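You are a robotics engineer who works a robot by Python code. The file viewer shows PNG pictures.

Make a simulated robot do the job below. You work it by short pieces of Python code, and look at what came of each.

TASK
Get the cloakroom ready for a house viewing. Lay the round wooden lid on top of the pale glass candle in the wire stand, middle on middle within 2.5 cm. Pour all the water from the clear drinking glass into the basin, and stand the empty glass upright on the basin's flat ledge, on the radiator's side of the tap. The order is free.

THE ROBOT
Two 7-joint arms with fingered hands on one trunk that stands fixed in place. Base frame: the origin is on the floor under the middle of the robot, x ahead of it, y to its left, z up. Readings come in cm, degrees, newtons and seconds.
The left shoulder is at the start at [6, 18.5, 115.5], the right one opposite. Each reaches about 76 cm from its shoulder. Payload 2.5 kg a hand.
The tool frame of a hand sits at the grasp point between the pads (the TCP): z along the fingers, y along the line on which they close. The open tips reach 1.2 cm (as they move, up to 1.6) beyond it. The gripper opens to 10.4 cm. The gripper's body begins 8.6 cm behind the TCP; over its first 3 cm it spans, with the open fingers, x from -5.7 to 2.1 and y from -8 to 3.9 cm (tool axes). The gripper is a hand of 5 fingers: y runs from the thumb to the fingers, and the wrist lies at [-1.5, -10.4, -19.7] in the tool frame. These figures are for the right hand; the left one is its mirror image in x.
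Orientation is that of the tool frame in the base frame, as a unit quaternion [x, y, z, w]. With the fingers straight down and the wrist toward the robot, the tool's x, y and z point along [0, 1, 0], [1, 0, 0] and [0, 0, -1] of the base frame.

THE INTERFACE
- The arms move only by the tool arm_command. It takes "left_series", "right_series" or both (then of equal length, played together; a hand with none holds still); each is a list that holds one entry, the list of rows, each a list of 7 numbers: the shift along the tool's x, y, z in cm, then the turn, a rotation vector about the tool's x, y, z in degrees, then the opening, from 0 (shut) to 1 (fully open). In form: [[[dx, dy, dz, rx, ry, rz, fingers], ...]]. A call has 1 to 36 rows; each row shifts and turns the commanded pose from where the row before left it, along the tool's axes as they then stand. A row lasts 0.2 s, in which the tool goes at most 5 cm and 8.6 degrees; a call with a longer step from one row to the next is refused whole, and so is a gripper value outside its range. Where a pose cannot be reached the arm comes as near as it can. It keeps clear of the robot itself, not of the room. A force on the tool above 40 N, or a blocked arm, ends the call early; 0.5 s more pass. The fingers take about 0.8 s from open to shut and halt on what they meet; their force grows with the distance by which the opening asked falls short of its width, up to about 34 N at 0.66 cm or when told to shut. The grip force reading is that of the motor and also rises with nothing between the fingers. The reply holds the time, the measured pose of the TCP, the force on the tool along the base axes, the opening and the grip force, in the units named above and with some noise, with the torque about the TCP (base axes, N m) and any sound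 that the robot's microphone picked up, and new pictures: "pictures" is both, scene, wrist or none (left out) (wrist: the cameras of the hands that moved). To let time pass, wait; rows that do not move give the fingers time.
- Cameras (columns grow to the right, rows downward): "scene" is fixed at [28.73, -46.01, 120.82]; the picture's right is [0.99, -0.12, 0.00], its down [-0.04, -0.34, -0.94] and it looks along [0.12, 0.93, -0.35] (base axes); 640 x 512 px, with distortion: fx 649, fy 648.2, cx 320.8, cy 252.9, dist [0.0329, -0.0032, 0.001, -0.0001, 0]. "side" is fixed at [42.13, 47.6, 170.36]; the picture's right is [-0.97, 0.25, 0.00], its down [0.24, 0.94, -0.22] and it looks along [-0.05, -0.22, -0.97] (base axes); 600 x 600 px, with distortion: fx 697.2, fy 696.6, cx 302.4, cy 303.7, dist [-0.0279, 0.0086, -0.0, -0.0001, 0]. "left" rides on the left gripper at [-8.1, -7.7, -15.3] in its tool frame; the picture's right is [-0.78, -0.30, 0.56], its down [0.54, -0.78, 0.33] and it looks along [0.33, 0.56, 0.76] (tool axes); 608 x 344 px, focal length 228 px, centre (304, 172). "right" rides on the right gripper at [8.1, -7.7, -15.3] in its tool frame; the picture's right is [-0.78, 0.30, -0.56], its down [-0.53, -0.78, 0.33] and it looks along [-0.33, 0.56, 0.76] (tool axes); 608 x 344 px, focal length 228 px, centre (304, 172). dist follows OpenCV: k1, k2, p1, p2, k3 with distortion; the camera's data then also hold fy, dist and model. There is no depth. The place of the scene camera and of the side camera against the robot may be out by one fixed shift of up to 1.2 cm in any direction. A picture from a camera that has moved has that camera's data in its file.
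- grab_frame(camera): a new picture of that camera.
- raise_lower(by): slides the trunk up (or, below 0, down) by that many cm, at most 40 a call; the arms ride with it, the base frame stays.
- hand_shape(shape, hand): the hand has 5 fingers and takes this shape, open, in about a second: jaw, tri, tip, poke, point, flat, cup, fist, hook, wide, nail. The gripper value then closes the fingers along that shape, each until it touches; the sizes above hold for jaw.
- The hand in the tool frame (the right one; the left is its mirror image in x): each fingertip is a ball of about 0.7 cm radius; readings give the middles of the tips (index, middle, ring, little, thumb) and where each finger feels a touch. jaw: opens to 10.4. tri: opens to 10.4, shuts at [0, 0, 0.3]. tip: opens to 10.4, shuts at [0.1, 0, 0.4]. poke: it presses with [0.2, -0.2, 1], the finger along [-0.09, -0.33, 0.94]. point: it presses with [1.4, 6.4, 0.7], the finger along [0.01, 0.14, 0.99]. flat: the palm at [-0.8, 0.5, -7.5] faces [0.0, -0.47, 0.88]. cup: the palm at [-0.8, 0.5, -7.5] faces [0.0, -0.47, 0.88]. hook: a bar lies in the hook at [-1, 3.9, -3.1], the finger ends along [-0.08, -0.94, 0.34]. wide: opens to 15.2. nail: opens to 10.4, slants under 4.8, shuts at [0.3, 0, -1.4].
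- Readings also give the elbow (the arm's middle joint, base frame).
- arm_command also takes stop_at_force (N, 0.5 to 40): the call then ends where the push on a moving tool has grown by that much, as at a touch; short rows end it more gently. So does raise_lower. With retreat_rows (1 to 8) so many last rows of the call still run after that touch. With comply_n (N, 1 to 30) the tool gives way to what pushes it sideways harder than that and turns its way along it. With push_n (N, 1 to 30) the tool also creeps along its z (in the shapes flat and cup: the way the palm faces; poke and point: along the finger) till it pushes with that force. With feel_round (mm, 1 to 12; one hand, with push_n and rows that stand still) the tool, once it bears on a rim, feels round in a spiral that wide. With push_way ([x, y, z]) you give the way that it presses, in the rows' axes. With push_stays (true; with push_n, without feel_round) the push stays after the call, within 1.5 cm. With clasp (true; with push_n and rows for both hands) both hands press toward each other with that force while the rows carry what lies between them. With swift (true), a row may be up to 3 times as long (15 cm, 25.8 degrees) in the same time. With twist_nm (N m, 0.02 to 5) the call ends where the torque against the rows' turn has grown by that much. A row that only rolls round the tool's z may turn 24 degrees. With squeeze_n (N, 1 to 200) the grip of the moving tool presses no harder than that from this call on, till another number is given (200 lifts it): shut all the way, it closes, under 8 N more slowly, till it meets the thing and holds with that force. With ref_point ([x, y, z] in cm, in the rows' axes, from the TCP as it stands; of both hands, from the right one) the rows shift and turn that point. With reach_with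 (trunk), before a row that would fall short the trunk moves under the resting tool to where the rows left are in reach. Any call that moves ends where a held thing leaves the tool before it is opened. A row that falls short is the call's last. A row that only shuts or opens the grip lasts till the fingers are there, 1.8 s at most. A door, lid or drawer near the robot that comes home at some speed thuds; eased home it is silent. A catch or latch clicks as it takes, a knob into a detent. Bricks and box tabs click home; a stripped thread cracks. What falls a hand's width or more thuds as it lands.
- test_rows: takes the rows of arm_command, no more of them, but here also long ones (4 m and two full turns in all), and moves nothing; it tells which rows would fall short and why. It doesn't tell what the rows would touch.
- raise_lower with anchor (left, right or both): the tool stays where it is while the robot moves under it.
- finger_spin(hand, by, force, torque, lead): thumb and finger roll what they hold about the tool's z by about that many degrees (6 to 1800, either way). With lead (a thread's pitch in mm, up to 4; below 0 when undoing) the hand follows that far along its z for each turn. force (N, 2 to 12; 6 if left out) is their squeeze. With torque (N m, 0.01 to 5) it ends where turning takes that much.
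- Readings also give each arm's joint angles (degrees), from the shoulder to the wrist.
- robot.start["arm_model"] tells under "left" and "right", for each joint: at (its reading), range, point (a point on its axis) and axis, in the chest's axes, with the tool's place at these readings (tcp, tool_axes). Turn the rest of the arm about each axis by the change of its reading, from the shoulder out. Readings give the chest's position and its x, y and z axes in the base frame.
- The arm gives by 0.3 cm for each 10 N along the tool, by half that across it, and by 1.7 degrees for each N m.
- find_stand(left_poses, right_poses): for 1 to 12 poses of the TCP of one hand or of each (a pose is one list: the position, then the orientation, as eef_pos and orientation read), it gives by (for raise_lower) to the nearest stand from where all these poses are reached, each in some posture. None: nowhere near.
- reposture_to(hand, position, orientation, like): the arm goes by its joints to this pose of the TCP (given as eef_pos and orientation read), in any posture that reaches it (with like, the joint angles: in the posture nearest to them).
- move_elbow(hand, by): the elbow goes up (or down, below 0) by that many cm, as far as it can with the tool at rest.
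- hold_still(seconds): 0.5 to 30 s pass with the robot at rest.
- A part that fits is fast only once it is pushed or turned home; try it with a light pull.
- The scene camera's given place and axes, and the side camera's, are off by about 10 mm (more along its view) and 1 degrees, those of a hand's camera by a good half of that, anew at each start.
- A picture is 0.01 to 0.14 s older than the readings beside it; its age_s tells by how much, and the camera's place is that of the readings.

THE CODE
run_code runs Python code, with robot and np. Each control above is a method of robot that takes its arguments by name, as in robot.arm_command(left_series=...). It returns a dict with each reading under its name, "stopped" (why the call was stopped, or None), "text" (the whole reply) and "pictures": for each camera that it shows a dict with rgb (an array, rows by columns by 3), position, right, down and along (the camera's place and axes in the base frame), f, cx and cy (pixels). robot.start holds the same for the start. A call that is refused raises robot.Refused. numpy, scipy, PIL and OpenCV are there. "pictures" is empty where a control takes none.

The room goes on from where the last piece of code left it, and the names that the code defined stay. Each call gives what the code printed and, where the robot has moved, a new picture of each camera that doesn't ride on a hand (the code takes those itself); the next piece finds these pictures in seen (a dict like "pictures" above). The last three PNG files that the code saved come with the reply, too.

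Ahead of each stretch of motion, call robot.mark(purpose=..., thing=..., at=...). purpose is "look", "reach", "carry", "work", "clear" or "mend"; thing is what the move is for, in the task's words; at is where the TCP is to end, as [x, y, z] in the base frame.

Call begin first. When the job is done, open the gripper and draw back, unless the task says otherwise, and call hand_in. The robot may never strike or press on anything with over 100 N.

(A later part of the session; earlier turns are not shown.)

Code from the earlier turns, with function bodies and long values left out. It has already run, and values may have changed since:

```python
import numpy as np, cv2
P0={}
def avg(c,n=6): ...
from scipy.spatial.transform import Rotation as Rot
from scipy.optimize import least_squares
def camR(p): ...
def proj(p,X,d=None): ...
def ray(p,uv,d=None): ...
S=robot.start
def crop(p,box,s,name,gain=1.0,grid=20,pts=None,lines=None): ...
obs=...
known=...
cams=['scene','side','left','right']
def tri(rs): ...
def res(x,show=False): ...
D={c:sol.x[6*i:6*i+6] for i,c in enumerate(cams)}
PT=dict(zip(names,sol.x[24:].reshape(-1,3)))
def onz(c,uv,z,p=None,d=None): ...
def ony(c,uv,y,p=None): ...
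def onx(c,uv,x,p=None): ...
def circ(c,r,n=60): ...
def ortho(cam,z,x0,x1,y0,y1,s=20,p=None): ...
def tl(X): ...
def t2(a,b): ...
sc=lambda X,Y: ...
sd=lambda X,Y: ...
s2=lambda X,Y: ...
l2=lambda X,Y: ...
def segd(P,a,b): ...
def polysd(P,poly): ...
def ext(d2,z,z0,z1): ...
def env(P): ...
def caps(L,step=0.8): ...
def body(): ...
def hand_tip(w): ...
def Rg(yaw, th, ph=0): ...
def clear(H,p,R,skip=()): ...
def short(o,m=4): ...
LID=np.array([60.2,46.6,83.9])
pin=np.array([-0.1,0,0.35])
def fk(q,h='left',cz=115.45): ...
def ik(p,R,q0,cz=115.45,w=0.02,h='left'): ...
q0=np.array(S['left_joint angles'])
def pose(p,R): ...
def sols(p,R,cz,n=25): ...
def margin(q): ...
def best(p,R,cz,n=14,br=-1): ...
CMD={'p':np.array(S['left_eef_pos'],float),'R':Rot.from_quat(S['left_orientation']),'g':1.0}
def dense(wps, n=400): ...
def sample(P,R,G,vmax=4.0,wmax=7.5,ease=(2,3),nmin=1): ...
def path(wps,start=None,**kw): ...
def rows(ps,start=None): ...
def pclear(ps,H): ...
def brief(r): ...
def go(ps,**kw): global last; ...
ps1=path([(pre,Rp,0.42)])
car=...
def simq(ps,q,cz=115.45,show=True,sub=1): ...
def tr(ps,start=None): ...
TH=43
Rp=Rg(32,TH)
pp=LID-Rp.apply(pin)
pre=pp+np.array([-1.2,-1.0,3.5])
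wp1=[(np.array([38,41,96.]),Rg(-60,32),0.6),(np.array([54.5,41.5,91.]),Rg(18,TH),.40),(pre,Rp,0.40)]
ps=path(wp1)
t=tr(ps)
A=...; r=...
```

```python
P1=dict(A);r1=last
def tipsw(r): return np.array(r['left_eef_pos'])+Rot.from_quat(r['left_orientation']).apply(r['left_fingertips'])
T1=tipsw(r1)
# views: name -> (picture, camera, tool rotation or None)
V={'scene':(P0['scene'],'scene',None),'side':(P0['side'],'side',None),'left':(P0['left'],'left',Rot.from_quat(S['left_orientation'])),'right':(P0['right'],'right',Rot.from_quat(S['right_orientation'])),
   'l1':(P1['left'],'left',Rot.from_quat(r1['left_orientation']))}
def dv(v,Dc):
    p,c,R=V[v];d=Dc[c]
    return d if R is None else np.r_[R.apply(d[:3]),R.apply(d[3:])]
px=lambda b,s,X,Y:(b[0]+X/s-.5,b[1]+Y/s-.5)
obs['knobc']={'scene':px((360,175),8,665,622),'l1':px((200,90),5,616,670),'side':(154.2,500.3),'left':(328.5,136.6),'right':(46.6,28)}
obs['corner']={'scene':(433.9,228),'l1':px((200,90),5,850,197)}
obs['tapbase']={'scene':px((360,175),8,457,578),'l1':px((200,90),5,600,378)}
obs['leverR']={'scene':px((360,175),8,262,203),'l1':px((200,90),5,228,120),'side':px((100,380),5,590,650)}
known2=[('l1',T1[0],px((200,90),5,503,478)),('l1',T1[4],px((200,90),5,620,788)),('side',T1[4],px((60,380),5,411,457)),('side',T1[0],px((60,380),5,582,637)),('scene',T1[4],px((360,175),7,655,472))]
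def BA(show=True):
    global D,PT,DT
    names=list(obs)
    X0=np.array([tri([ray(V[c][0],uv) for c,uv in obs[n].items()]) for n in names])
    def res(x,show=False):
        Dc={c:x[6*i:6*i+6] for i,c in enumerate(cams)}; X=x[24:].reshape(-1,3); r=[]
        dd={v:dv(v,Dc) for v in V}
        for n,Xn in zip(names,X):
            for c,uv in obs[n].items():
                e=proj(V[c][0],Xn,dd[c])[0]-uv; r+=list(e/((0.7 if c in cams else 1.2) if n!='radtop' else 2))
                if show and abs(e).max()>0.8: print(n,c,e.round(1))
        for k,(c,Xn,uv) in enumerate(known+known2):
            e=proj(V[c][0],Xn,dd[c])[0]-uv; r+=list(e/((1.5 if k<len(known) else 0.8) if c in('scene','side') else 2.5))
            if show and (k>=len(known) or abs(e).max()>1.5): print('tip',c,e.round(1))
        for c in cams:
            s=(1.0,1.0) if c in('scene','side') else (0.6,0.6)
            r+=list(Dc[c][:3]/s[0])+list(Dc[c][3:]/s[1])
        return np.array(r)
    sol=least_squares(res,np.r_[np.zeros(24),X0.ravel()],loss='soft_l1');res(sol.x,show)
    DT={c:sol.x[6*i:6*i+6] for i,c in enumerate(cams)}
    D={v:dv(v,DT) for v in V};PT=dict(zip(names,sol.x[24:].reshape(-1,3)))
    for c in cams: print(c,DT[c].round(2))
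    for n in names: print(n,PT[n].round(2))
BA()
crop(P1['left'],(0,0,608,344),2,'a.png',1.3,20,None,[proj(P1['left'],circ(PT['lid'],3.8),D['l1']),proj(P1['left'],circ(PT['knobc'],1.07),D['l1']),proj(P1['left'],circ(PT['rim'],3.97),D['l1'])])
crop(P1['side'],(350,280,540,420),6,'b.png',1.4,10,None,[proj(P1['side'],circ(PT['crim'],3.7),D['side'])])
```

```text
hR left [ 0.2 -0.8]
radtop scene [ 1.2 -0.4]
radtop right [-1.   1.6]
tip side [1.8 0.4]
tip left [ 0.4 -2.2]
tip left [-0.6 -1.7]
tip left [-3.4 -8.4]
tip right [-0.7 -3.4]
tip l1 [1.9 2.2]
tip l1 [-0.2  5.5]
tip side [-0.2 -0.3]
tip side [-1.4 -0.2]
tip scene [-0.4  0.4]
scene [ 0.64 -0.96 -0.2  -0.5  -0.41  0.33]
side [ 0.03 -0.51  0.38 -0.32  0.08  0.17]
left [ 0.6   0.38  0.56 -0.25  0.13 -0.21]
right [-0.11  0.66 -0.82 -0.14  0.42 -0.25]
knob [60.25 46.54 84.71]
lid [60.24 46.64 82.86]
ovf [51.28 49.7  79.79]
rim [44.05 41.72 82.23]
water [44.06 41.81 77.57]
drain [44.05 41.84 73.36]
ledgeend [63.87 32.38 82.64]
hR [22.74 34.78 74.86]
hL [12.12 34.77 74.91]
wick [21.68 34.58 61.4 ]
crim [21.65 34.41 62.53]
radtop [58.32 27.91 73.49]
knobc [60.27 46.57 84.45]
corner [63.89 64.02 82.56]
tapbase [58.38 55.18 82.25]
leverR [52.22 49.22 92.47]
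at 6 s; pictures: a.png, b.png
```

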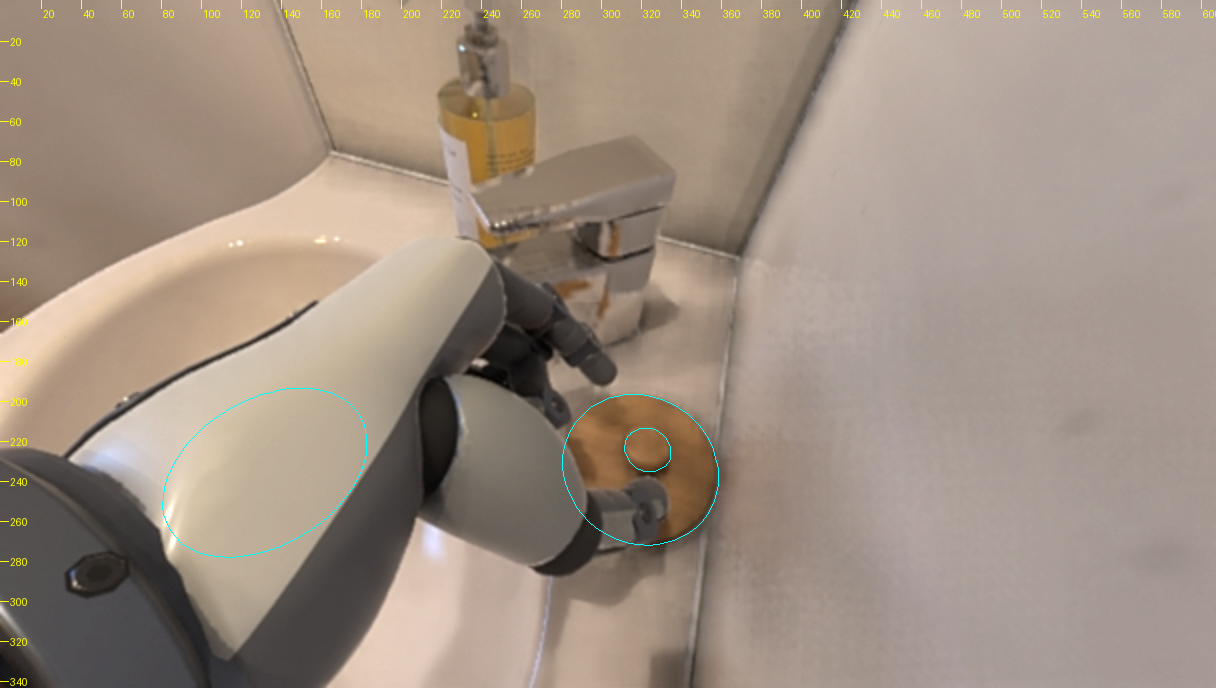

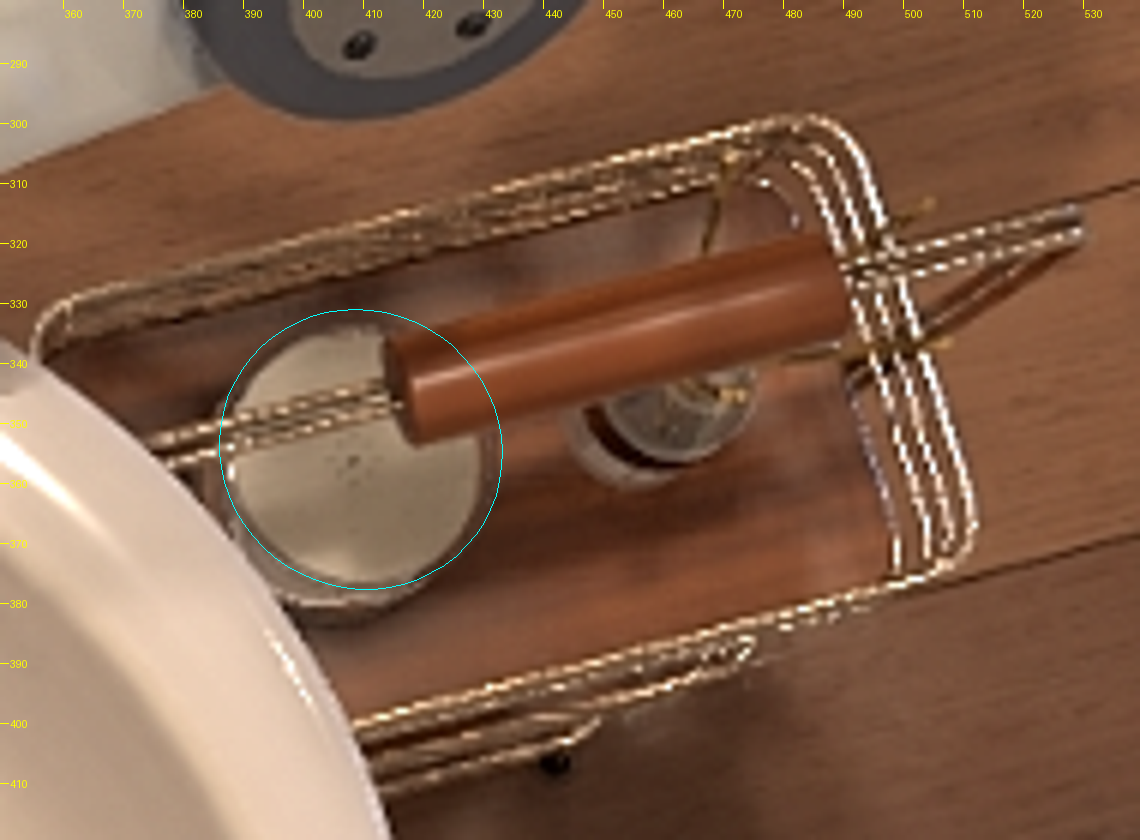

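```python
pin=np.array([-0.03,0,0.37])
LID=np.array([60.26,46.57,83.85]);pp=LID-Rp.apply(pin)
off=CMD['p']-np.array(last['left_eef_pos'])
tgt=pp+off*0.7
ps=path([(tgt+[-0.15,-0.1,1.4],Rp,0.40),(tgt,Rp,0.40)],vmax=1.3,ease=(1,2))
print(len(ps))
r=go(ps,stop_at_force=6)
print(tipsw(r)[[0,4]],tipsw(r)[[0,4]].mean(0))
A={c:avg(c,3) for c in ['scene','side','left']}
crop(A['left'],(230,130,390,290),6,'a.png',1.4,10)
crop(A['scene'],(390,205,490,290),10,'b.png',1.7,10)
crop(A['side'],(100,440,240,560),7,'c.png',1.4)
```

```text
5
err [ 0.05 -0.09  0.04] [-0.2  0.4 -0.2]
stopped None
clock 7.5
left_eef_pos [60.05, 46.44, 84.12]
left_orientation [-0.255, 0.896, 0.1, 0.349]
left_force [0.1, 0.0, 1.3]
left_torque [0.0, -0.01, 0.03]
left_gripper_width 4.23
left_grip_force 0.1
left_fingertips [[-0.06, 2.81, 0.41], [0.82, -0.49, -4.7], [2.45, -0.68, -5.47], [3.59, -0.84, -6.16], [0.01, -2.89, 0.3]]
left_joint angles [52.7, 19.3, -20.3, 35.1, -26.3, -75.3, 141.8]
left_elbow [27.48, 26.87, 101.36]
chest position [-0.01, -0.01, 115.41]
["left joints allow a turn about the tool's z of: [200.0, -10.0]"] []
[[58.84243877 48.99794676 83.86211586]
 [61.73900356 44.08712219 83.88884427]] [60.29072117 46.54253448 83.87548006]
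at 8 s; pictures: scene, side, a.png, b.png, c.png
```

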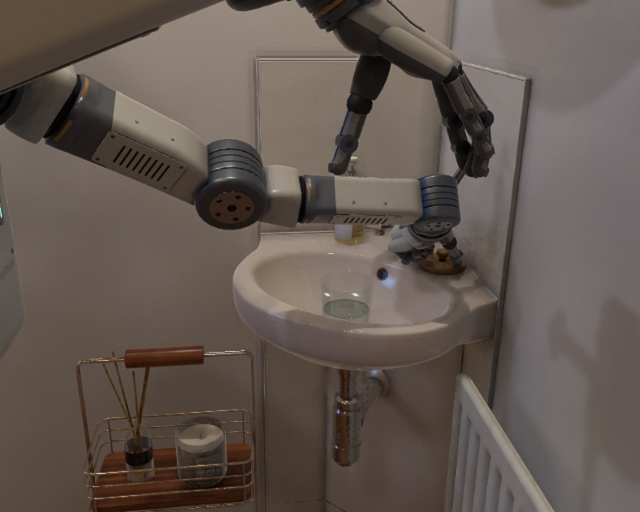

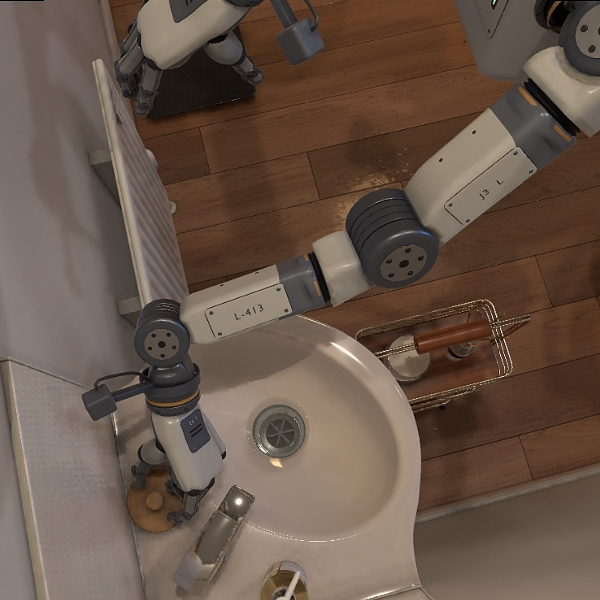

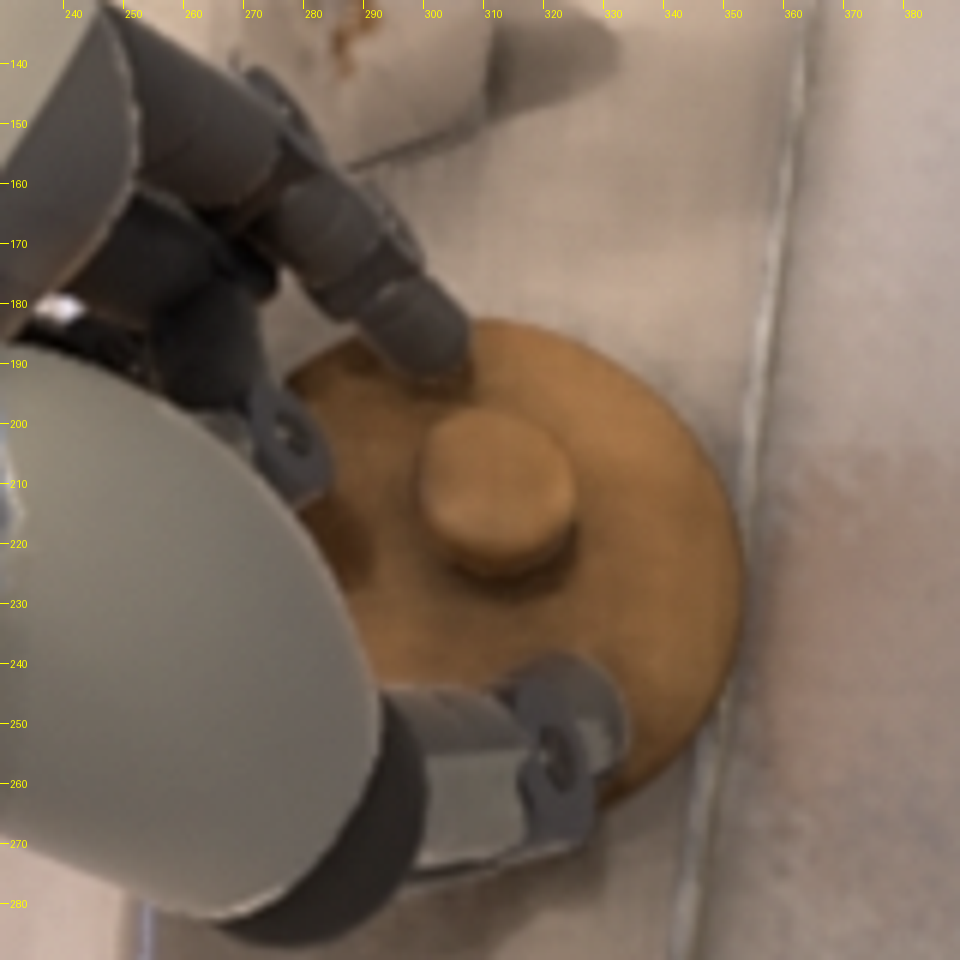

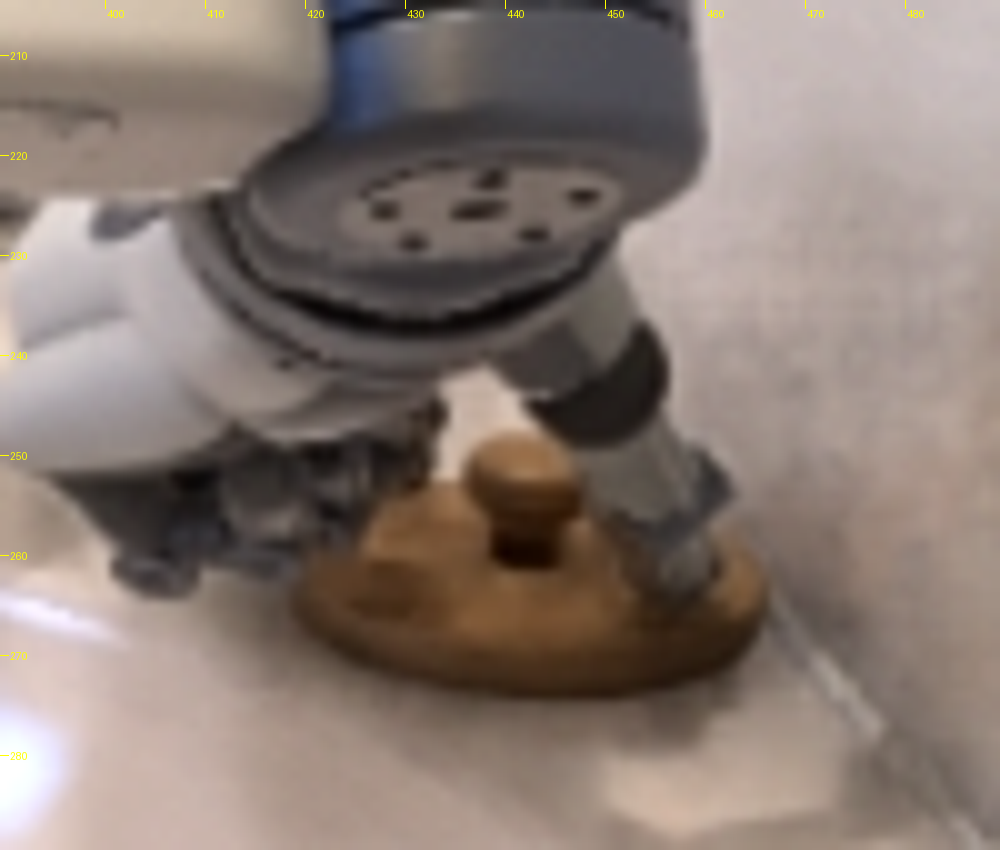

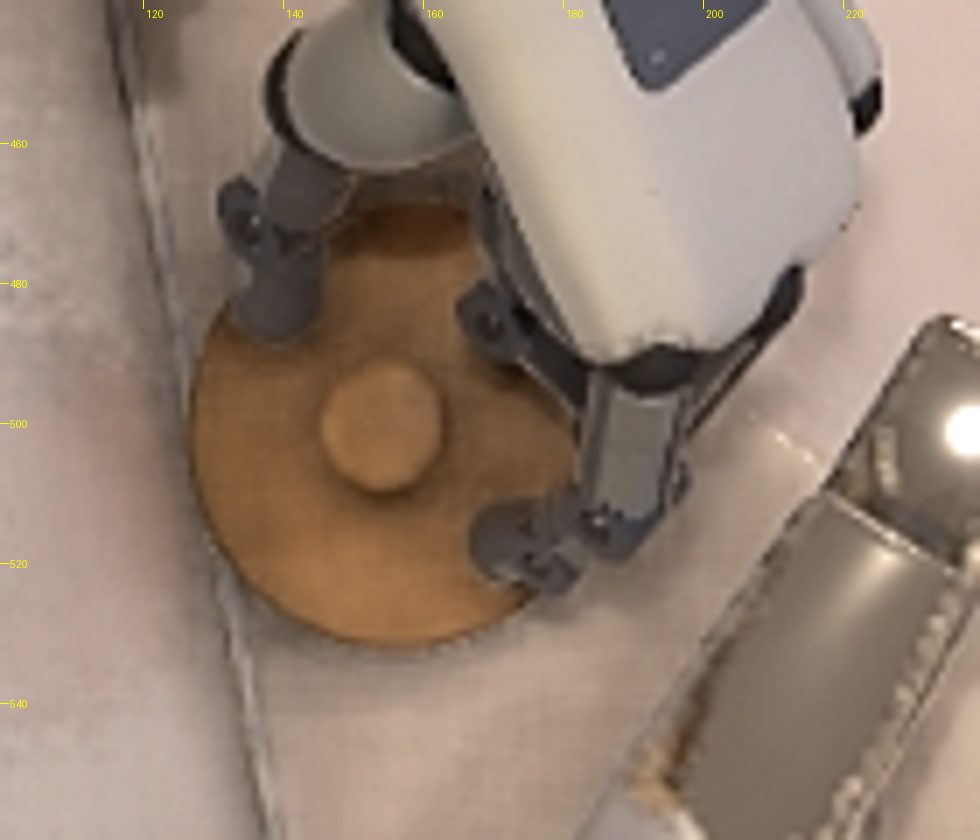

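```python
r=go([(CMD['p'],Rp,0.0)],squeeze_n=10)
print(r['text'])
w=r['left_gripper_width']
if 1.0<w<2.6:
    robot.mark(purpose='carry',thing='round wooden lid',at=[21.7,34.7,64.5])
    ps=path([(CMD['p']+[-0.2,-0.1,1.2],Rp,0),(CMD['p']+[-1.4,-1.0,3.6],Rp,0)],vmax=1.6,ease=(2,1))
    r=go(ps)
A={c:avg(c,3) for c in ['scene','side','left']}
crop(A['left'],(230,130,390,290),6,'a.png',1.4,10)
crop(A['scene'],(380,195,480,280),10,'b.png',1.7,10)
crop(A['side'],(100,430,240,550),7,'c.png',1.4)
```

```text
err [ 0.03 -0.08  0.09] [-0.1  0.3 -0.2]
stopped None
clock 8.8
left_eef_pos [60.03, 46.45, 84.17]
left_orientation [-0.255, 0.896, 0.1, 0.35]
left_force [0.2, -1.4, 1.5]
left_torque [-0.02, 0.02, -0.01]
left_gripper_width 1.35
left_grip_force 3.8
left_fingertips [[-0.04, 1.59, 0.57], [0.82, -0.49, -4.7], [2.45, -0.68, -5.47], [3.59, -0.84, -6.16], [0.02, -1.81, 0.47]]
left_joint angles [52.7, 19.3, -20.3, 35.3, -26.3, -75.4, 141.8]
left_elbow [27.48, 26.87, 101.36]
chest position [-0.02, -0.02, 115.41]
["left joints allow a turn about the tool's z of: [200.0, -10.0]"] ['left_touch: [[0.1, 1.33, 0.62], -, -, -, [0.2, -1.59, 0.81]]']
clock: 8.8
left_eef_pos: [60.03, 46.45, 84.17]
left_orientation: [-0.255, 0.896, 0.1, 0.35]
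left_force: [0.2, -1.4, 1.5]
left_mean force: [-0.31, 0.1, 1.08]
left_torque: [-0.02, 0.02, -0.01]
left_gripper_width: 1.35
left_grip_force: 3.8
left_shape: tip
left_fingertips: [[-0.04, 1.59, 0.57], [0.82, -0.49, -4.7], [2.45, -0.68, -5.47], [3.59, -0.84, -6.16], [0.02, -1.81, 0.47]]
left_touch: [[0.1, 1.33, 0.62], -, -, -, [0.2, -1.59, 0.81]]
left_joint angles: [52.7, 19.3, -20.3, 35.3, -26.3, -75.4, 141.8]
left_elbow: [27.48, 26.87, 101.36]
right_eef_pos: [43.52, 8.7, 107.77]
right_orientation: [0.708, 0.706, 0.0, -0.001]
right_force: [-0.7, -1.2, -0.3]
right_mean force: [0.04, -0.14, -0.02]
right_torque: [0.01, 0.01, -0.02]
right_gripper_width: 10.37
right_grip_force: 0.2
right_shape: jaw
right_fingertips: [[0.56, 5.75, 0.35], [-1.1, 5.91, 0.39], [-2.76, 5.9, 0.05], [-4.29, 5.69, -1.89], [0.0, -5.91, 0.29]]
right_joint angles: [111.2, 4.6, -87.0, 93.7, -105.6, 92.6, -91.6]
right_elbow: [30.88, -18.58, 125.31]
left joints allow a turn about the tool's z of: [200.0, -10.0]
trunk travel left (down, up): [-55.0, 39.0]
chest position: [-0.02, -0.02, 115.41]
chest axes: [[1.0, 0.0, 0.0002], [0.0, 1.0, 0.0002], [-0.0002, -0.0002, 1.0]]
err [-0.01  0.   -0.09] [-0.2  0.2 -0.1]
stopped None
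clock 10.3
left_eef_pos [58.59, 45.53, 87.59]
left_orientation [-0.256, 0.895, 0.1, 0.35]
left_force [0.6, 0.3, -0.6]
left_torque [-0.03, 0.0, -0.01]
left_gripper_width 1.49
left_grip_force 4.8
left_fingertips [[-0.1, 1.12, 0.42], [0.88, -0.31, -5.57], [2.51, -0.7, -6.31], [3.59, -0.7, -6.79], [-0.03, -1.76, 0.24]]
left_joint angles [47.4, 23.1, -20.1, 53.3, -22.8, -86.5, 136.5]
left_elbow [25.77, 28.41, 99.89]
chest position [-0.01, -0.01, 115.48]
["left joints allow a turn about the tool's z of: [240.0, -50.0]"] ['left_touch: [[0.01, 1.08, 0.41], -, -, -, [-0.01, -1.4, 0.45]]']
at 10 s; pictures: scene, side, a.png, b.png, c.png
```

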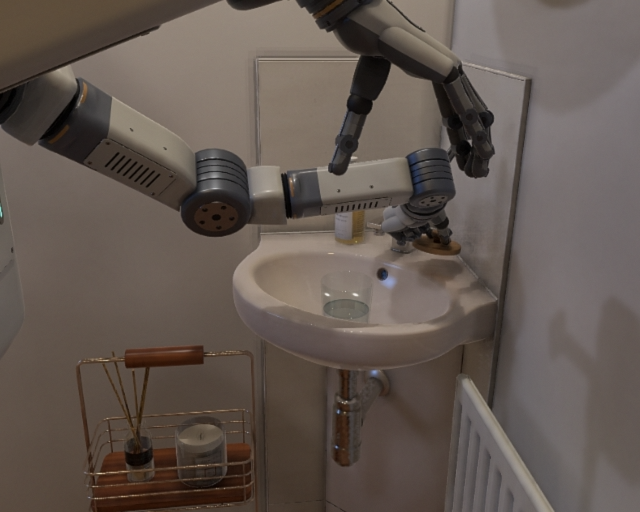

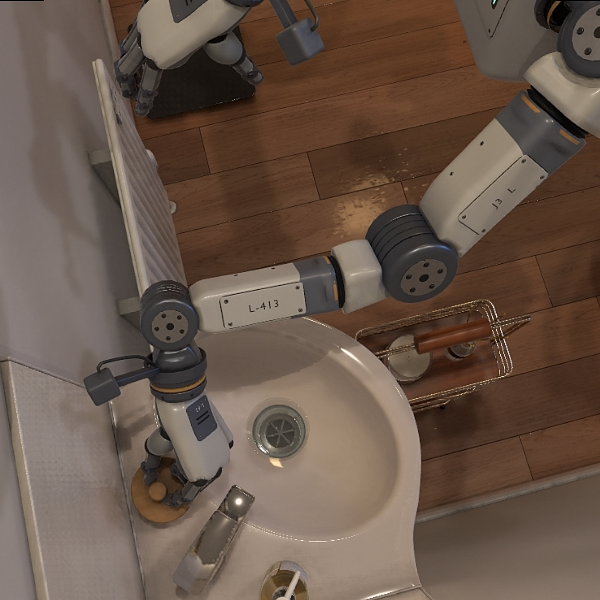

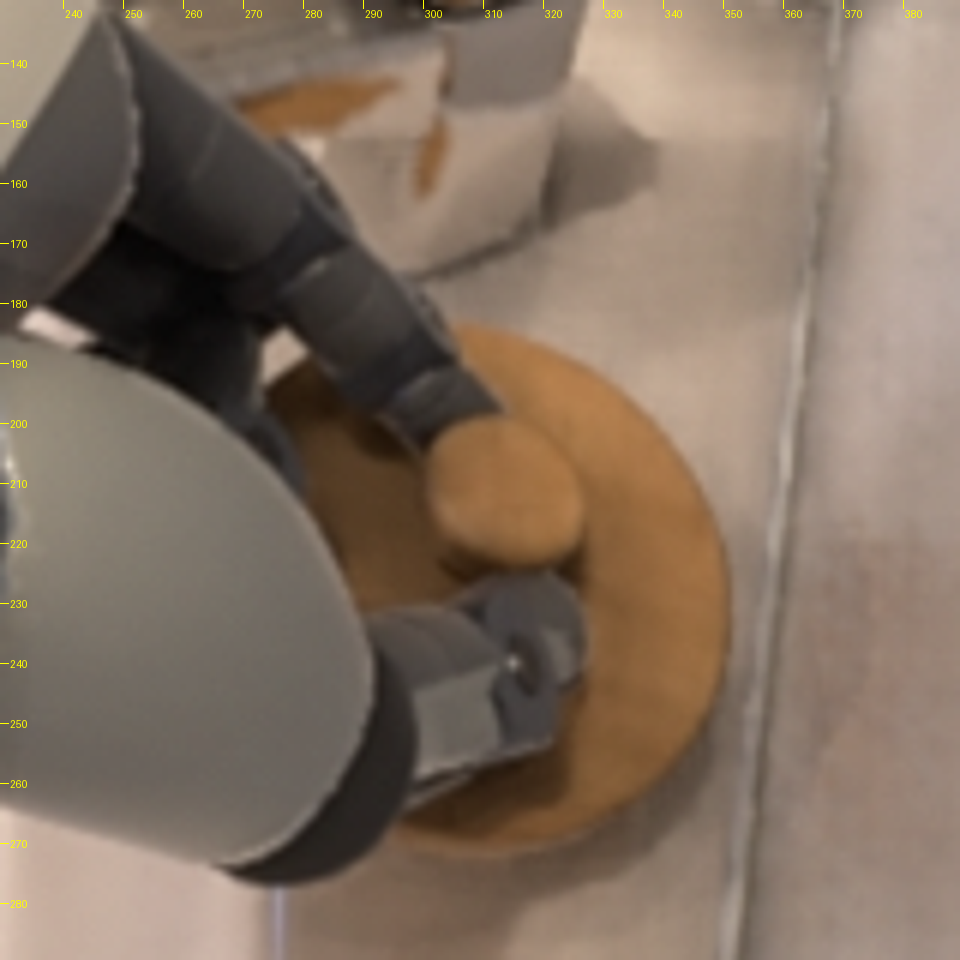

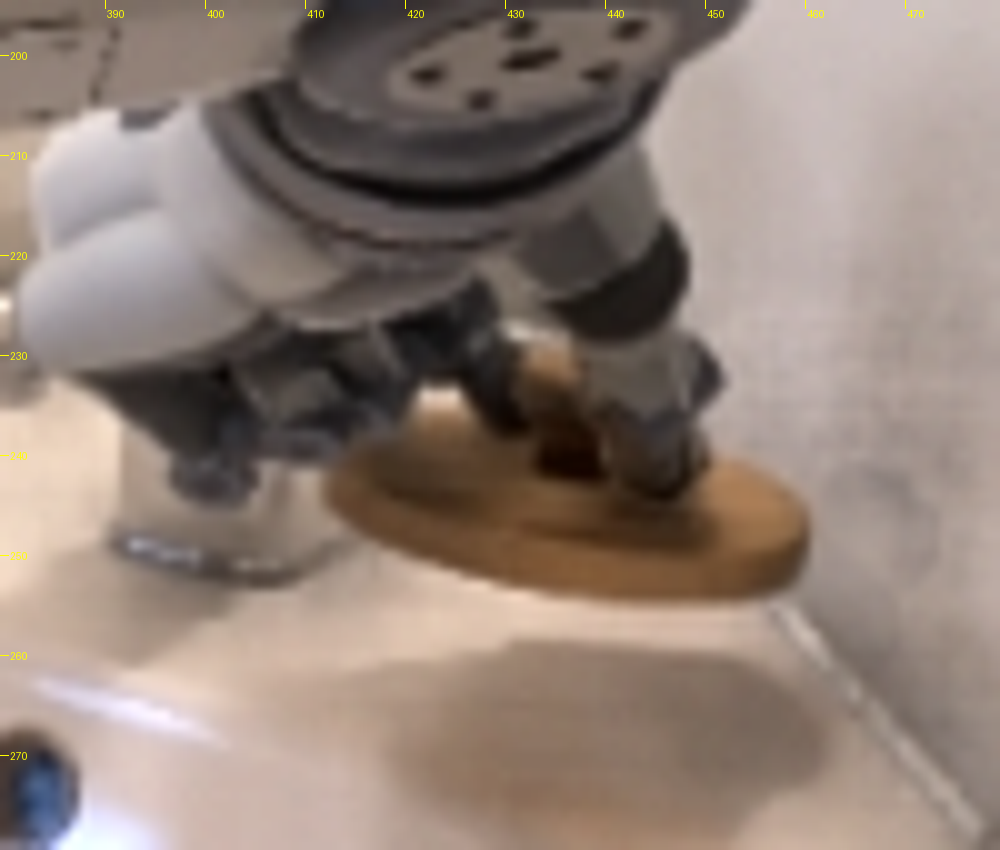

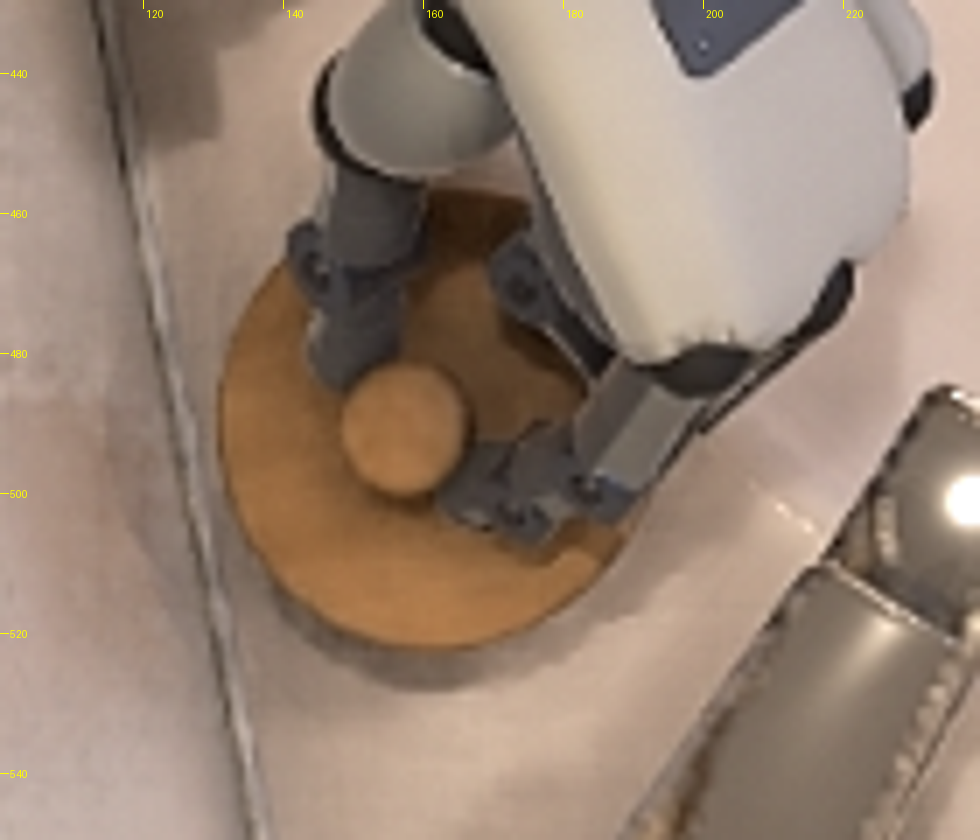

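```python
def lidpts(c,n,r=3.8):
    n=n/np.linalg.norm(n);u=np.cross(n,[0,1,0]);u/=np.linalg.norm(u);v=np.cross(n,u);t=np.linspace(0,2*np.pi,90,endpoint=False)
    C=r*(np.outer(np.cos(t),u)+np.outer(np.sin(t),v));return np.r_[c+C*0.985,c+C-0.12*n,c+C-0.55*n,c+C*0.985-0.68*n],c+1.45*n
def hull_d(uv,pts):
    h=cv2.convexHull(uv.astype(np.float32),returnPoints=False)[:,0];return polysd(np.array(pts,float),uv[h])
def dleft(r): 
    R=Rot.from_quat(r['left_orientation']);return np.r_[R.apply(DT['left'][:3]),R.apply(DT['left'][3:])]
def fitlid(A,r,O,K,c0):
    dd={'scene':D['scene'],'side':D['side'],'left':dleft(r)}
    def f(x):
        n=np.array([x[3],x[4],1]);P,k=lidpts(x[:3],n);o=[]
        for c in O: o+=list(hull_d(proj(A[c],P,dd[c]),O[c]))
        for c in K: o+=list(proj(A[c],k,dd[c])[0]-K[c])
        return np.array(o)
    s=least_squares(f,np.r_[c0,0,0],diff_step=1e-4,x_scale=[1,1,1,.1,.1],loss='soft_l1');print(np.round(s.fun,1));n=np.array([s.x[3],s.x[4],1]);return s.x[:3],n/np.linalg.norm(n)
O={'left':[px((230,130),6,*a) for a in [(470,326),(540,352),(620,405),(690,490),(725,580),(730,640),(715,720),(670,785),(600,832),(500,855),(420,843),(300,362),(268,388)]],
'side':[px((100,430),7,*a) for a in [(218,420),(228,350),(265,280),(450,188),(520,197),(228,500),(270,578),(350,635),(430,650),(520,632),(600,575),(632,535)]],
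'scene':[px((380,195),10,*a) for a in [(325,490),(380,540),(480,578),(620,602),(740,600),(795,575),(810,530),(790,485),(730,458),(420,405)]]}
K={'left':px((230,130),6,505,490),'side':px((100,430),7,403,430)}
c,n=fitlid(A,last,O,K,np.array([58.8,45.6,86.3]))
Rm=Rot.from_quat(last['left_orientation']);pm=np.array(last['left_eef_pos'])
LC=Rm.inv().apply(c-pm);LN=Rm.inv().apply(n)
print(c,n,np.degrees(np.arccos(n[2])),LC,LN,'theta',np.degrees(np.arctan2(-LN[0],-LN[2])),'phi',np.degrees(np.arcsin(LN[1])))
```

```text
[ 0.4 -0.9 -1.8 -2.2 -1.7 -1.3 -0.2  0.2 -0.3 -0.4 -0.7  0.3  0.   0.8
  0.8  0.4 -0.4 -0.2  1.1  1.3  0.7 -0.  -0.4 -0.8 -0.7 -0.6  0.3  0.8
  0.9  0.7  0.1  0.   0.9  0.7  0.9  0.7  1.7  1.6 -0.2]
[58.69827533 45.57889831 86.44481922] [0.1169696  0.05940869 0.99135701] 7.538465470507379 [ 0.69029859 -0.01551566  0.92130383] [-0.76849987 -0.01161929 -0.63974443] theta 50.224015089171395 phi -0.6657513754634083
at 10 s; pictures: none, as the robot has not moved
```

```python
def body():
    L=[]
    for x,xw in [(-1.0,-0.3),(1.1,1.0),(2.8,2.0),(4.5,3.2)]:
        L.append(('palm',(x,2.7,-7.9),(xw,-4.3,-12),1.35,2.4))
    L+=[('cuff',(1.5,-6.2,-14.1),(1.5,-8,-16.5),3.6,3.6),('wrist',(1.5,-10.3,-19.6),(1.5,-10.4,-19.7),4.8,4.8),('cam',(-8.7,-8.65,-16.6),(-8.5,-8.4,-16.2),2.0,2.0),('arm',(-8.7,-8.65,-16.6),(0,-7.5,-15.5),0.9,0.9),('thenar',(-0.5,-3,-9.5),(-0.3,-3.5,-7.5),1.7,1.5)]
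    return L
def hand_tip(w,lid=False):
    h=w/2+0.7
    L=body()+[('idx',(-1,2.9,-7.8),(-0.7,min(4.5,2.6+h*.55),-3.5),1.0,0.8),('idx',(-0.7,min(4.5,2.6+h*.55),-3.5),(-0.3,h+.7,-1),.8,.75),('idxtip',(-0.3,h+.7,-1),(-0.1,h,0.4),.75,.7),
      ('th',(-0.3,-3.5,-7.5),(0,-3.6,-4.8),1.5,1.1),('th',(0,-3.6,-4.8),(0,-h-.9,-1.4),1.1,.9),('thtip',(0,-h-.9,-1.4),(0,-h,0.3),.9,.7)]
    for x,z in [(1.1,-2.8),(2.8,-3.5),(4.3,-4.4)]:
        L+=[('curl',(x,2.7,-7.9),(x,2.8,z),1,.8),('curl',(x,2.8,z),(x,0,z-.5),.8,.8)]
    P,r,n=caps(L)
    if lid:
        Q=lidpts(LC,LN,3.45)[0][90:180:5]-0.22*LN;P=np.r_[P,Q];r=np.r_[r,np.full(len(Q),.35)];n=np.r_[n,['lid']*len(Q)]
    return P,r,n
def armclear(ps,q,cz=115.45):
    o={};ms=[]
    for i,(p,R,g) in enumerate(ps):
        q,e=ik(p,R,q,cz,0.05);J=fk(q,'left',cz)[2];ms.append(margin(q))
        P,r,n=caps([('upper',J[1],J[3],4.5,4.5),('elbow',J[3],J[3]+.01,6,6),('fore',J[3],J[5],4.2,3.8)],1.5)
        for k,v in env(P).items():
            v=v-r;j=v.argmin()
            if k not in o or v[j]<o[k][0]: o[k]=(round(v[j],1),f'{n[j]}@{i}')
    return short(o,8)+f' | margin {min(ms):.0f} end {q.round()} elbow {J[3].round()}'
qn=np.array(last['left_joint angles'])
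Rc=Rg(-83,49);lidtop=np.array([21.7,34.5,63.21]);pc=lidtop-Rc.apply(LC);print(pc,Rc.apply(LN))
print('final',short(clear(hand_tip(1.5,True),pc,Rc),6),'| opened',short(clear(hand_tip(3.6),pc,Rc),6))
hov=pc+[0,0,1.2]
wp=[(np.array([51,40,90.5]),Rg(12,46),0),(np.array([36,41,92.]),Rg(-32,49),0),(np.array([21,42.5,87.]),Rg(-64,49),0),(np.array([18.8,43,76.]),Rg(-73,49),0),(np.array([19.3,42,67.5]),Rg(-78,49),0),(np.array([20.6,38.5,65.8]),Rg(-82,49),0),(hov,Rc,0)]
ps=path(wp,vmax=3.6,wmax=7,ease=(2,4));print(len(ps),pclear(ps,hand_tip(1.5,True)));print(armclear(ps,qn));print(tr(ps))
for i,(p,R,g) in enumerate(ps):
    if i>8: print(i,p.round(1),short(clear(hand_tip(1.5,True),p,R),5))
```

```text
[21.68585398 34.74252397 64.33540465] [-0.00892955 -0.02261685  0.99970433]
final basin:2.3(palm) handle:3.5(lid) basket:1.7(curl) reeds:3.0(th) | opened basin:2.3(idx) handle:3.5(idx) basket:1.7(curl) reeds:3.0(th)
25 wall:2.5(lid@0) basin:2.3(palm@24) tap:2.0(curl@0) handle:3.0(lid@17) basket:2.6(lid@21) reeds:2.7(th@24)
wall:5.0(fore@19) handle:7.1(fore@24) | margin 1 end [-23.  27.  33.  54. 106. -74. -58.] elbow [-2. 32. 93.]
every row is in reach
9 [36.9 40.9 92. ] 
10 [33.9 41.2 91.9] 
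11 [30.4 41.5 91.2] 
12 [26.9 41.8 90.3] 
13 [23.6 42.2 89. ] basin:4.9(lid)
14 [21.2 42.5 87.3] basin:4.0(lid)
15 [19.9 42.7 84.3] basin:3.4(lid)
16 [19.2 42.9 80.8] basin:4.0(lid) handle:4.5(lid)
17 [18.8 43.  77.2] wall:4.6(wrist) basin:4.4(lid) handle:3.0(lid) reeds:3.2(lid)
18 [18.8 42.9 73.6] wall:4.1(wrist) basin:4.4(lid) handle:3.8(lid) reeds:3.4(lid)
19 [19.  42.6 70. ] wall:4.0(wrist) basin:4.3(idx) reeds:4.1(lid)
20 [19.6 41.4 66.8] wall:4.5(wrist) basin:3.7(idx) basket:3.5(lid) reeds:4.3(lid)
21 [20.5 38.9 65.9] basin:3.1(idx) basket:2.6(lid) reeds:4.0(lid)
22 [21.1 36.8 65.6] basin:2.6(idx) handle:4.4(lid) basket:2.6(lid) reeds:3.5(th)
23 [21.5 35.4 65.5] basin:2.4(idx) handle:3.7(lid) basket:2.9(curl) reeds:2.9(th)
24 [21.7 34.7 65.5] basin:2.3(palm) handle:3.5(lid) basket:2.9(curl) reeds:2.7(th)
at 10 s; pictures: scene, side
```

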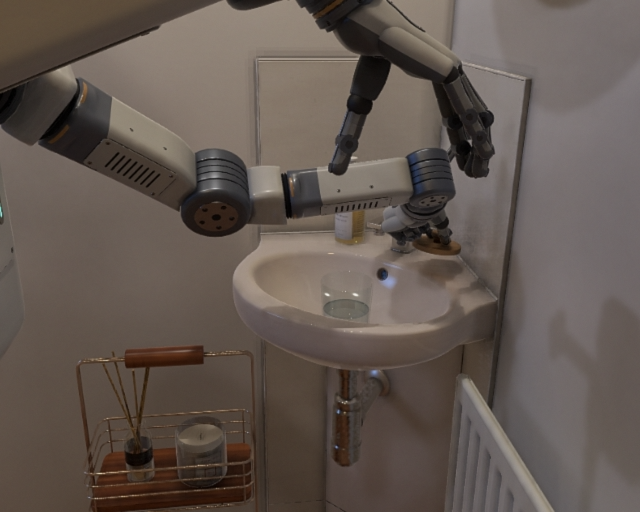

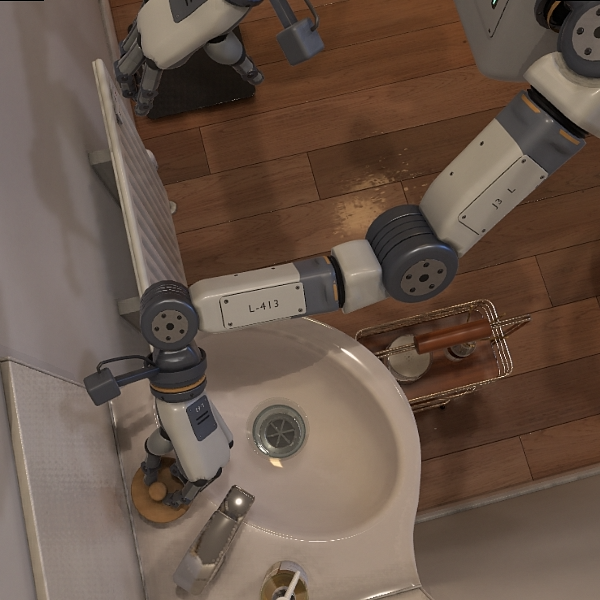

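```python
wpa=[(np.array([51,40,90.5]),Rg(12,46),0),(np.array([36,41,92.]),Rg(-32,49),0),(np.array([22,42.5,88.]),Rg(-62,49),0),(np.array([19,42.9,80.]),Rg(-70,49),0)]
ps=path(wpa,vmax=3.4,wmax=6.5,ease=(2,3));print(len(ps),pclear(ps,hand_tip(1.5,True)));_=simq(ps,qn);t=tr(ps);print(t)
```

```text
20 wall:2.4(lid@0) basin:3.3(lid@16) tap:2.0(curl@0) handle:4.0(lid@19) reeds:4.7(lid@19)
[57.8 44.8 88. ] [ 44.  25. -20.  61. -22. -89. 135.] 0.0 [24. 29. 99.]
[56.3 43.3 88.7] [ 37.  27. -19.  74. -20. -92. 132.] 0.0 [22. 30. 97.]
[54.  41.2 89.7] [ 29.  31. -18.  90. -17. -95. 129.] 0.0 [19. 32. 96.]
[51.6 40.1 90.4] [ 20.  36. -15. 102. -14. -94. 127.] 0.0 [16. 34. 95.]
[49.3 40.  90.8] [ 11.  41. -10. 111.  -9. -90. 126.] 0.0 [12. 36. 96.]
[47.2 40.1 91.1] [  1.  46.  -3. 118.  -3. -84. 124.] 0.0 [ 8. 38. 97.]
[45.1 40.2 91.4] [-11.  49.   7. 124.   3. -76. 121.] 0.0 [ 5. 39. 98.]
[43.1 40.4 91.6] [-24.  49.  19. 127.   9. -67. 116.] 0.0 [ 1. 39. 99.]
[41.  40.6 91.8] [-35.  47.  30. 129.  17. -57. 109.] 0.0 [ -3.  39. 100.]
[38.8 40.8 91.9] [-47.  46.  40. 129.  27. -46. 100.] 0.0 [ -6.  39. 102.]
[36.4 41.  92. ] [-59.  46.  49. 127.  39. -34.  90.] 0.0 [ -9.  39. 105.]
[33.5 41.2 91.8] [-65.  42.  54. 125.  63. -27.  64.] 0.0 [-11.  38. 106.]
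[30.3 41.6 91.3] [-63.  34.  58. 121.  90. -34.  31.] 0.0 [-13.  35. 105.]
[27.  41.9 90.4] [-60.  29.  61. 115. 103. -45.  11.] 0.0 [-13.  33. 103.]
[24.  42.3 89.3] [-58.  27.  63. 108. 111. -55.  -3.] 0.0 [-13.  32. 102.]
[21.8 42.5 87.8] [-56.  28.  63. 101. 115. -64. -14.] 0.0 [-13.  33. 102.]
[20.2 42.7 84.9] [-53.  28.  60.  93. 116. -68. -22.] 0.0 [-12.  33. 101.]
[19.5 42.8 82.5] [-50.  29.  58.  87. 116. -71. -28.] 0.0 [-11.  33. 100.]
[19.1 42.9 80.8] [-48.  29.  56.  83. 116. -72. -32.] 0.0 [-10.  33.  99.]
[19.  42.9 80. ] [-48.  30.  54.  81. 116. -72. -34.] 0.0 [-10.  33.  99.]
every row is in reach
at 10 s; pictures: scene, side
```

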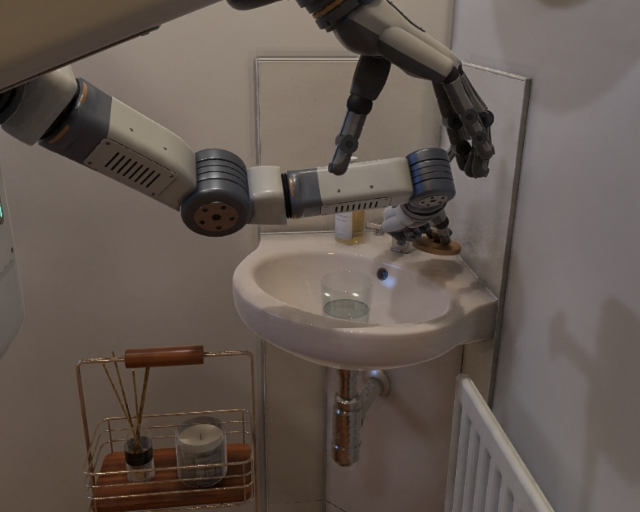

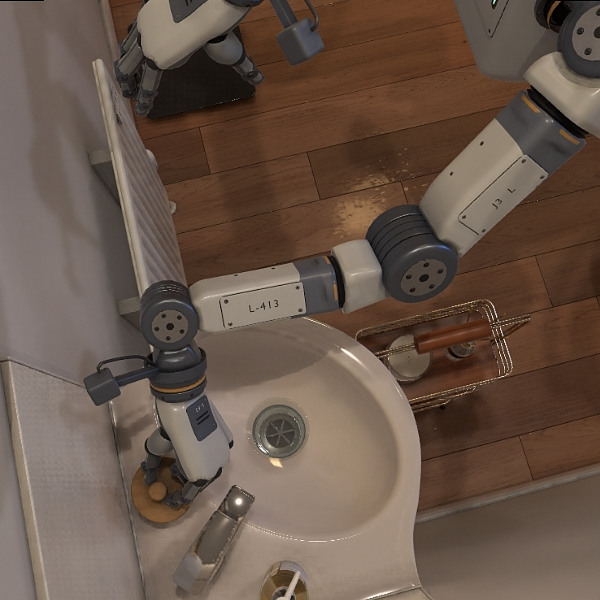

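```python
wpa=[(np.array([53,40.5,90.]),Rg(15,46),0),(np.array([43.5,44,92.]),Rg(-42,49),0),(np.array([32,44.5,91.]),Rg(-66,49),0),(np.array([21.5,43.2,87.]),Rg(-70,49),0),(np.array([19,42.9,80.]),Rg(-72,49),0)]
ps=path(wpa,vmax=3.4,wmax=7,ease=(2,3));print(len(ps),pclear(ps,hand_tip(1.5,True)));_=simq(ps,qn);t=tr(ps);print(t);print(armclear(ps,qn))
```

```text
23 wall:2.4(lid@0) basin:3.2(lid@19) tap:1.2(lid@8) handle:4.0(lid@22) reeds:4.7(lid@22)
[57.9 44.8 88. ] [ 44.  25. -20.  61. -22. -89. 135.] 0.0 [24. 29. 99.]
[56.4 43.2 88.6] [ 37.  27. -19.  74. -20. -92. 133.] 0.0 [22. 30. 97.]
[54.3 41.1 89.6] [ 29.  31. -18.  89. -18. -94. 130.] 0.0 [19. 32. 96.]
[52.5 40.5 90.1] [ 21.  36. -15. 100. -13. -91. 127.] 0.0 [16. 34. 95.]
[51.2 40.7 90.5] [ 14.  41. -11. 106.  -7. -86. 125.] 0.0 [13. 36. 96.]
[50.1 41.1 90.9] [  7.  46.  -6. 111.  -1. -79. 122.] 0.0 [10. 38. 97.]
[49.2 41.6 91.2] [ -1.  51.   1. 113.   6. -71. 119.] 0.0 [ 8. 39. 98.]
[48.4 42.1 91.5] [-10.  55.   9. 113.  14. -61. 114.] 0.0 [  5.  41. 100.]
[47.5 42.7 91.7] [-19.  57.  17. 112.  23. -51. 107.] 0.0 [  3.  42. 102.]
[46.4 43.2 91.9] [-28.  60.  25. 110.  34. -42.  98.] 0.0 [  2.  42. 103.]
[45.2 43.7 92. ] [-38.  62.  33. 107.  49. -32.  84.] 0.0 [  0.  43. 105.]
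[43.6 44.  92. ] [-44.  62.  39. 104.  71. -28.  60.] 0.0 [ -1.  43. 106.]
[41.1 44.2 91.9] [-42.  56.  43. 101.  89. -36.  34.] 0.0 [ -2.  42. 104.]
[37.8 44.4 91.7] [-41.  51.  48.  98. 100. -46.  17.] 0.0 [ -3.  40. 103.]
[34.5 44.5 91.3] [-41.  48.  53.  95. 106. -56.   5.] 0.0 [ -4.  40. 102.]
[31.3 44.5 90.9] [-43.  45.  56.  92. 110. -64.  -4.] 0.0 [ -5.  39. 102.]
[28.  44.2 90.2] [-46.  41.  60.  93. 112. -67.  -8.] 0.0 [ -7.  37. 101.]
[24.9 43.7 89.1] [-48.  36.  62.  94. 113. -71. -12.] 0.0 [ -9.  36. 101.]
[22.  43.3 87.5] [-49.  33.  63.  93. 114. -74. -18.] 0.0 [-10.  35. 101.]
[20.2 43.  84.8] [-49.  30.  61.  89. 114. -76. -24.] 0.0 [-10.  34. 100.]
[19.4 42.9 82.5] [-47.  30.  59.  84. 113. -76. -29.] 0.0 [-10.  33.  99.]
[19.1 42.9 80.8] [-45.  30.  57.  81. 113. -77. -32.] 0.0 [-9. 33. 99.]
[19.  42.9 80. ] [-45.  30.  56.  79. 113. -77. -34.] 0.0 [-9. 33. 99.]
every row is in reach
wall:5.7(fore@16) | margin 17 end [-45.  30.  56.  79. 113. -77. -34.] elbow [-9. 33. 99.]
at 10 s; pictures: scene, side
```

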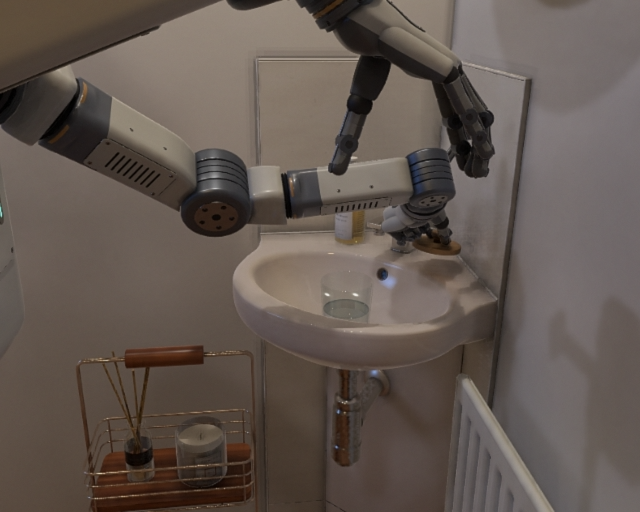

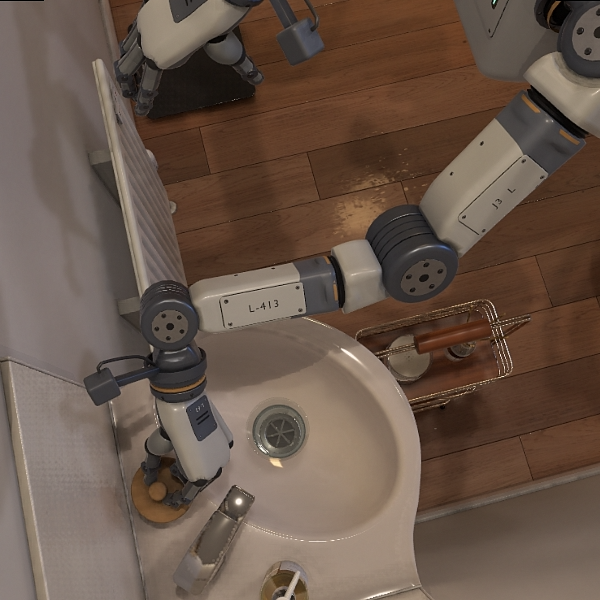

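```python
wpa=[(np.array([53,39.8,90.]),Rg(15,46),0),(np.array([42.5,42,92.]),Rg(-45,49),0),(np.array([32,44,91.]),Rg(-66,49),0),(np.array([21.5,43.2,87.]),Rg(-70,49),0),(np.array([19,42.9,80.]),Rg(-72,49),0)]
ps=path(wpa,vmax=3.4,wmax=7,ease=(2,3));print(len(ps),pclear(ps,hand_tip(1.5,True)));t=tr(ps);print(t);print(armclear(ps,qn))
if t.startswith('every'):
    r=go(ps)
    A={c:avg(c,3) for c in ['scene','side','left']};P2=dict(A);r2=last
    crop(A['left'],(100,60,500,344),3,'a.png',1.4,20)
    crop(A['scene'],(60,230,300,512),4,'b.png',1.7,10)
    crop(A['side'],(350,280,600,530),4,'c.png',1.4)
```

```text
23 wall:2.4(lid@0) basin:3.2(lid@19) tap:2.1(curl@0) handle:4.0(lid@22) reeds:4.7(lid@22)
every row is in reach
wall:5.7(fore@22) | margin 16 end [-45.  30.  55.  79. 114. -76. -34.] elbow [-9. 33. 99.]
err [ 0.1  -0.12  0.  ] [-0.1 -0.2 -0.1]
stopped None
clock 15.5
left_eef_pos [19.1, 42.78, 80.0]
left_orientation [0.535, 0.735, -0.244, 0.337]
left_force [-0.7, -0.8, -1.1]
left_torque [0.0, -0.01, -0.03]
left_gripper_width 1.5
left_grip_force 4.3
left_fingertips [[-0.1, 1.12, 0.42], [0.77, -0.25, -5.71], [2.54, -0.51, -6.33], [3.54, -0.65, -6.92], [-0.11, -1.68, 0.34]]
left_joint angles [-42.7, 28.9, 56.8, 79.1, 110.9, -78.2, -33.7]
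left_elbow [-8.75, 33.25, 98.03]
chest position [-0.01, -0.01, 115.5]
["left joints allow a turn about the tool's z of: [50.0, -150.0]"] ['left_touch: [[-0.1, 0.94, 0.42], -, -, -, [-0.18, -1.26, 0.34]]']
at 16 s; pictures: scene, side, a.png, b.png, c.png
```

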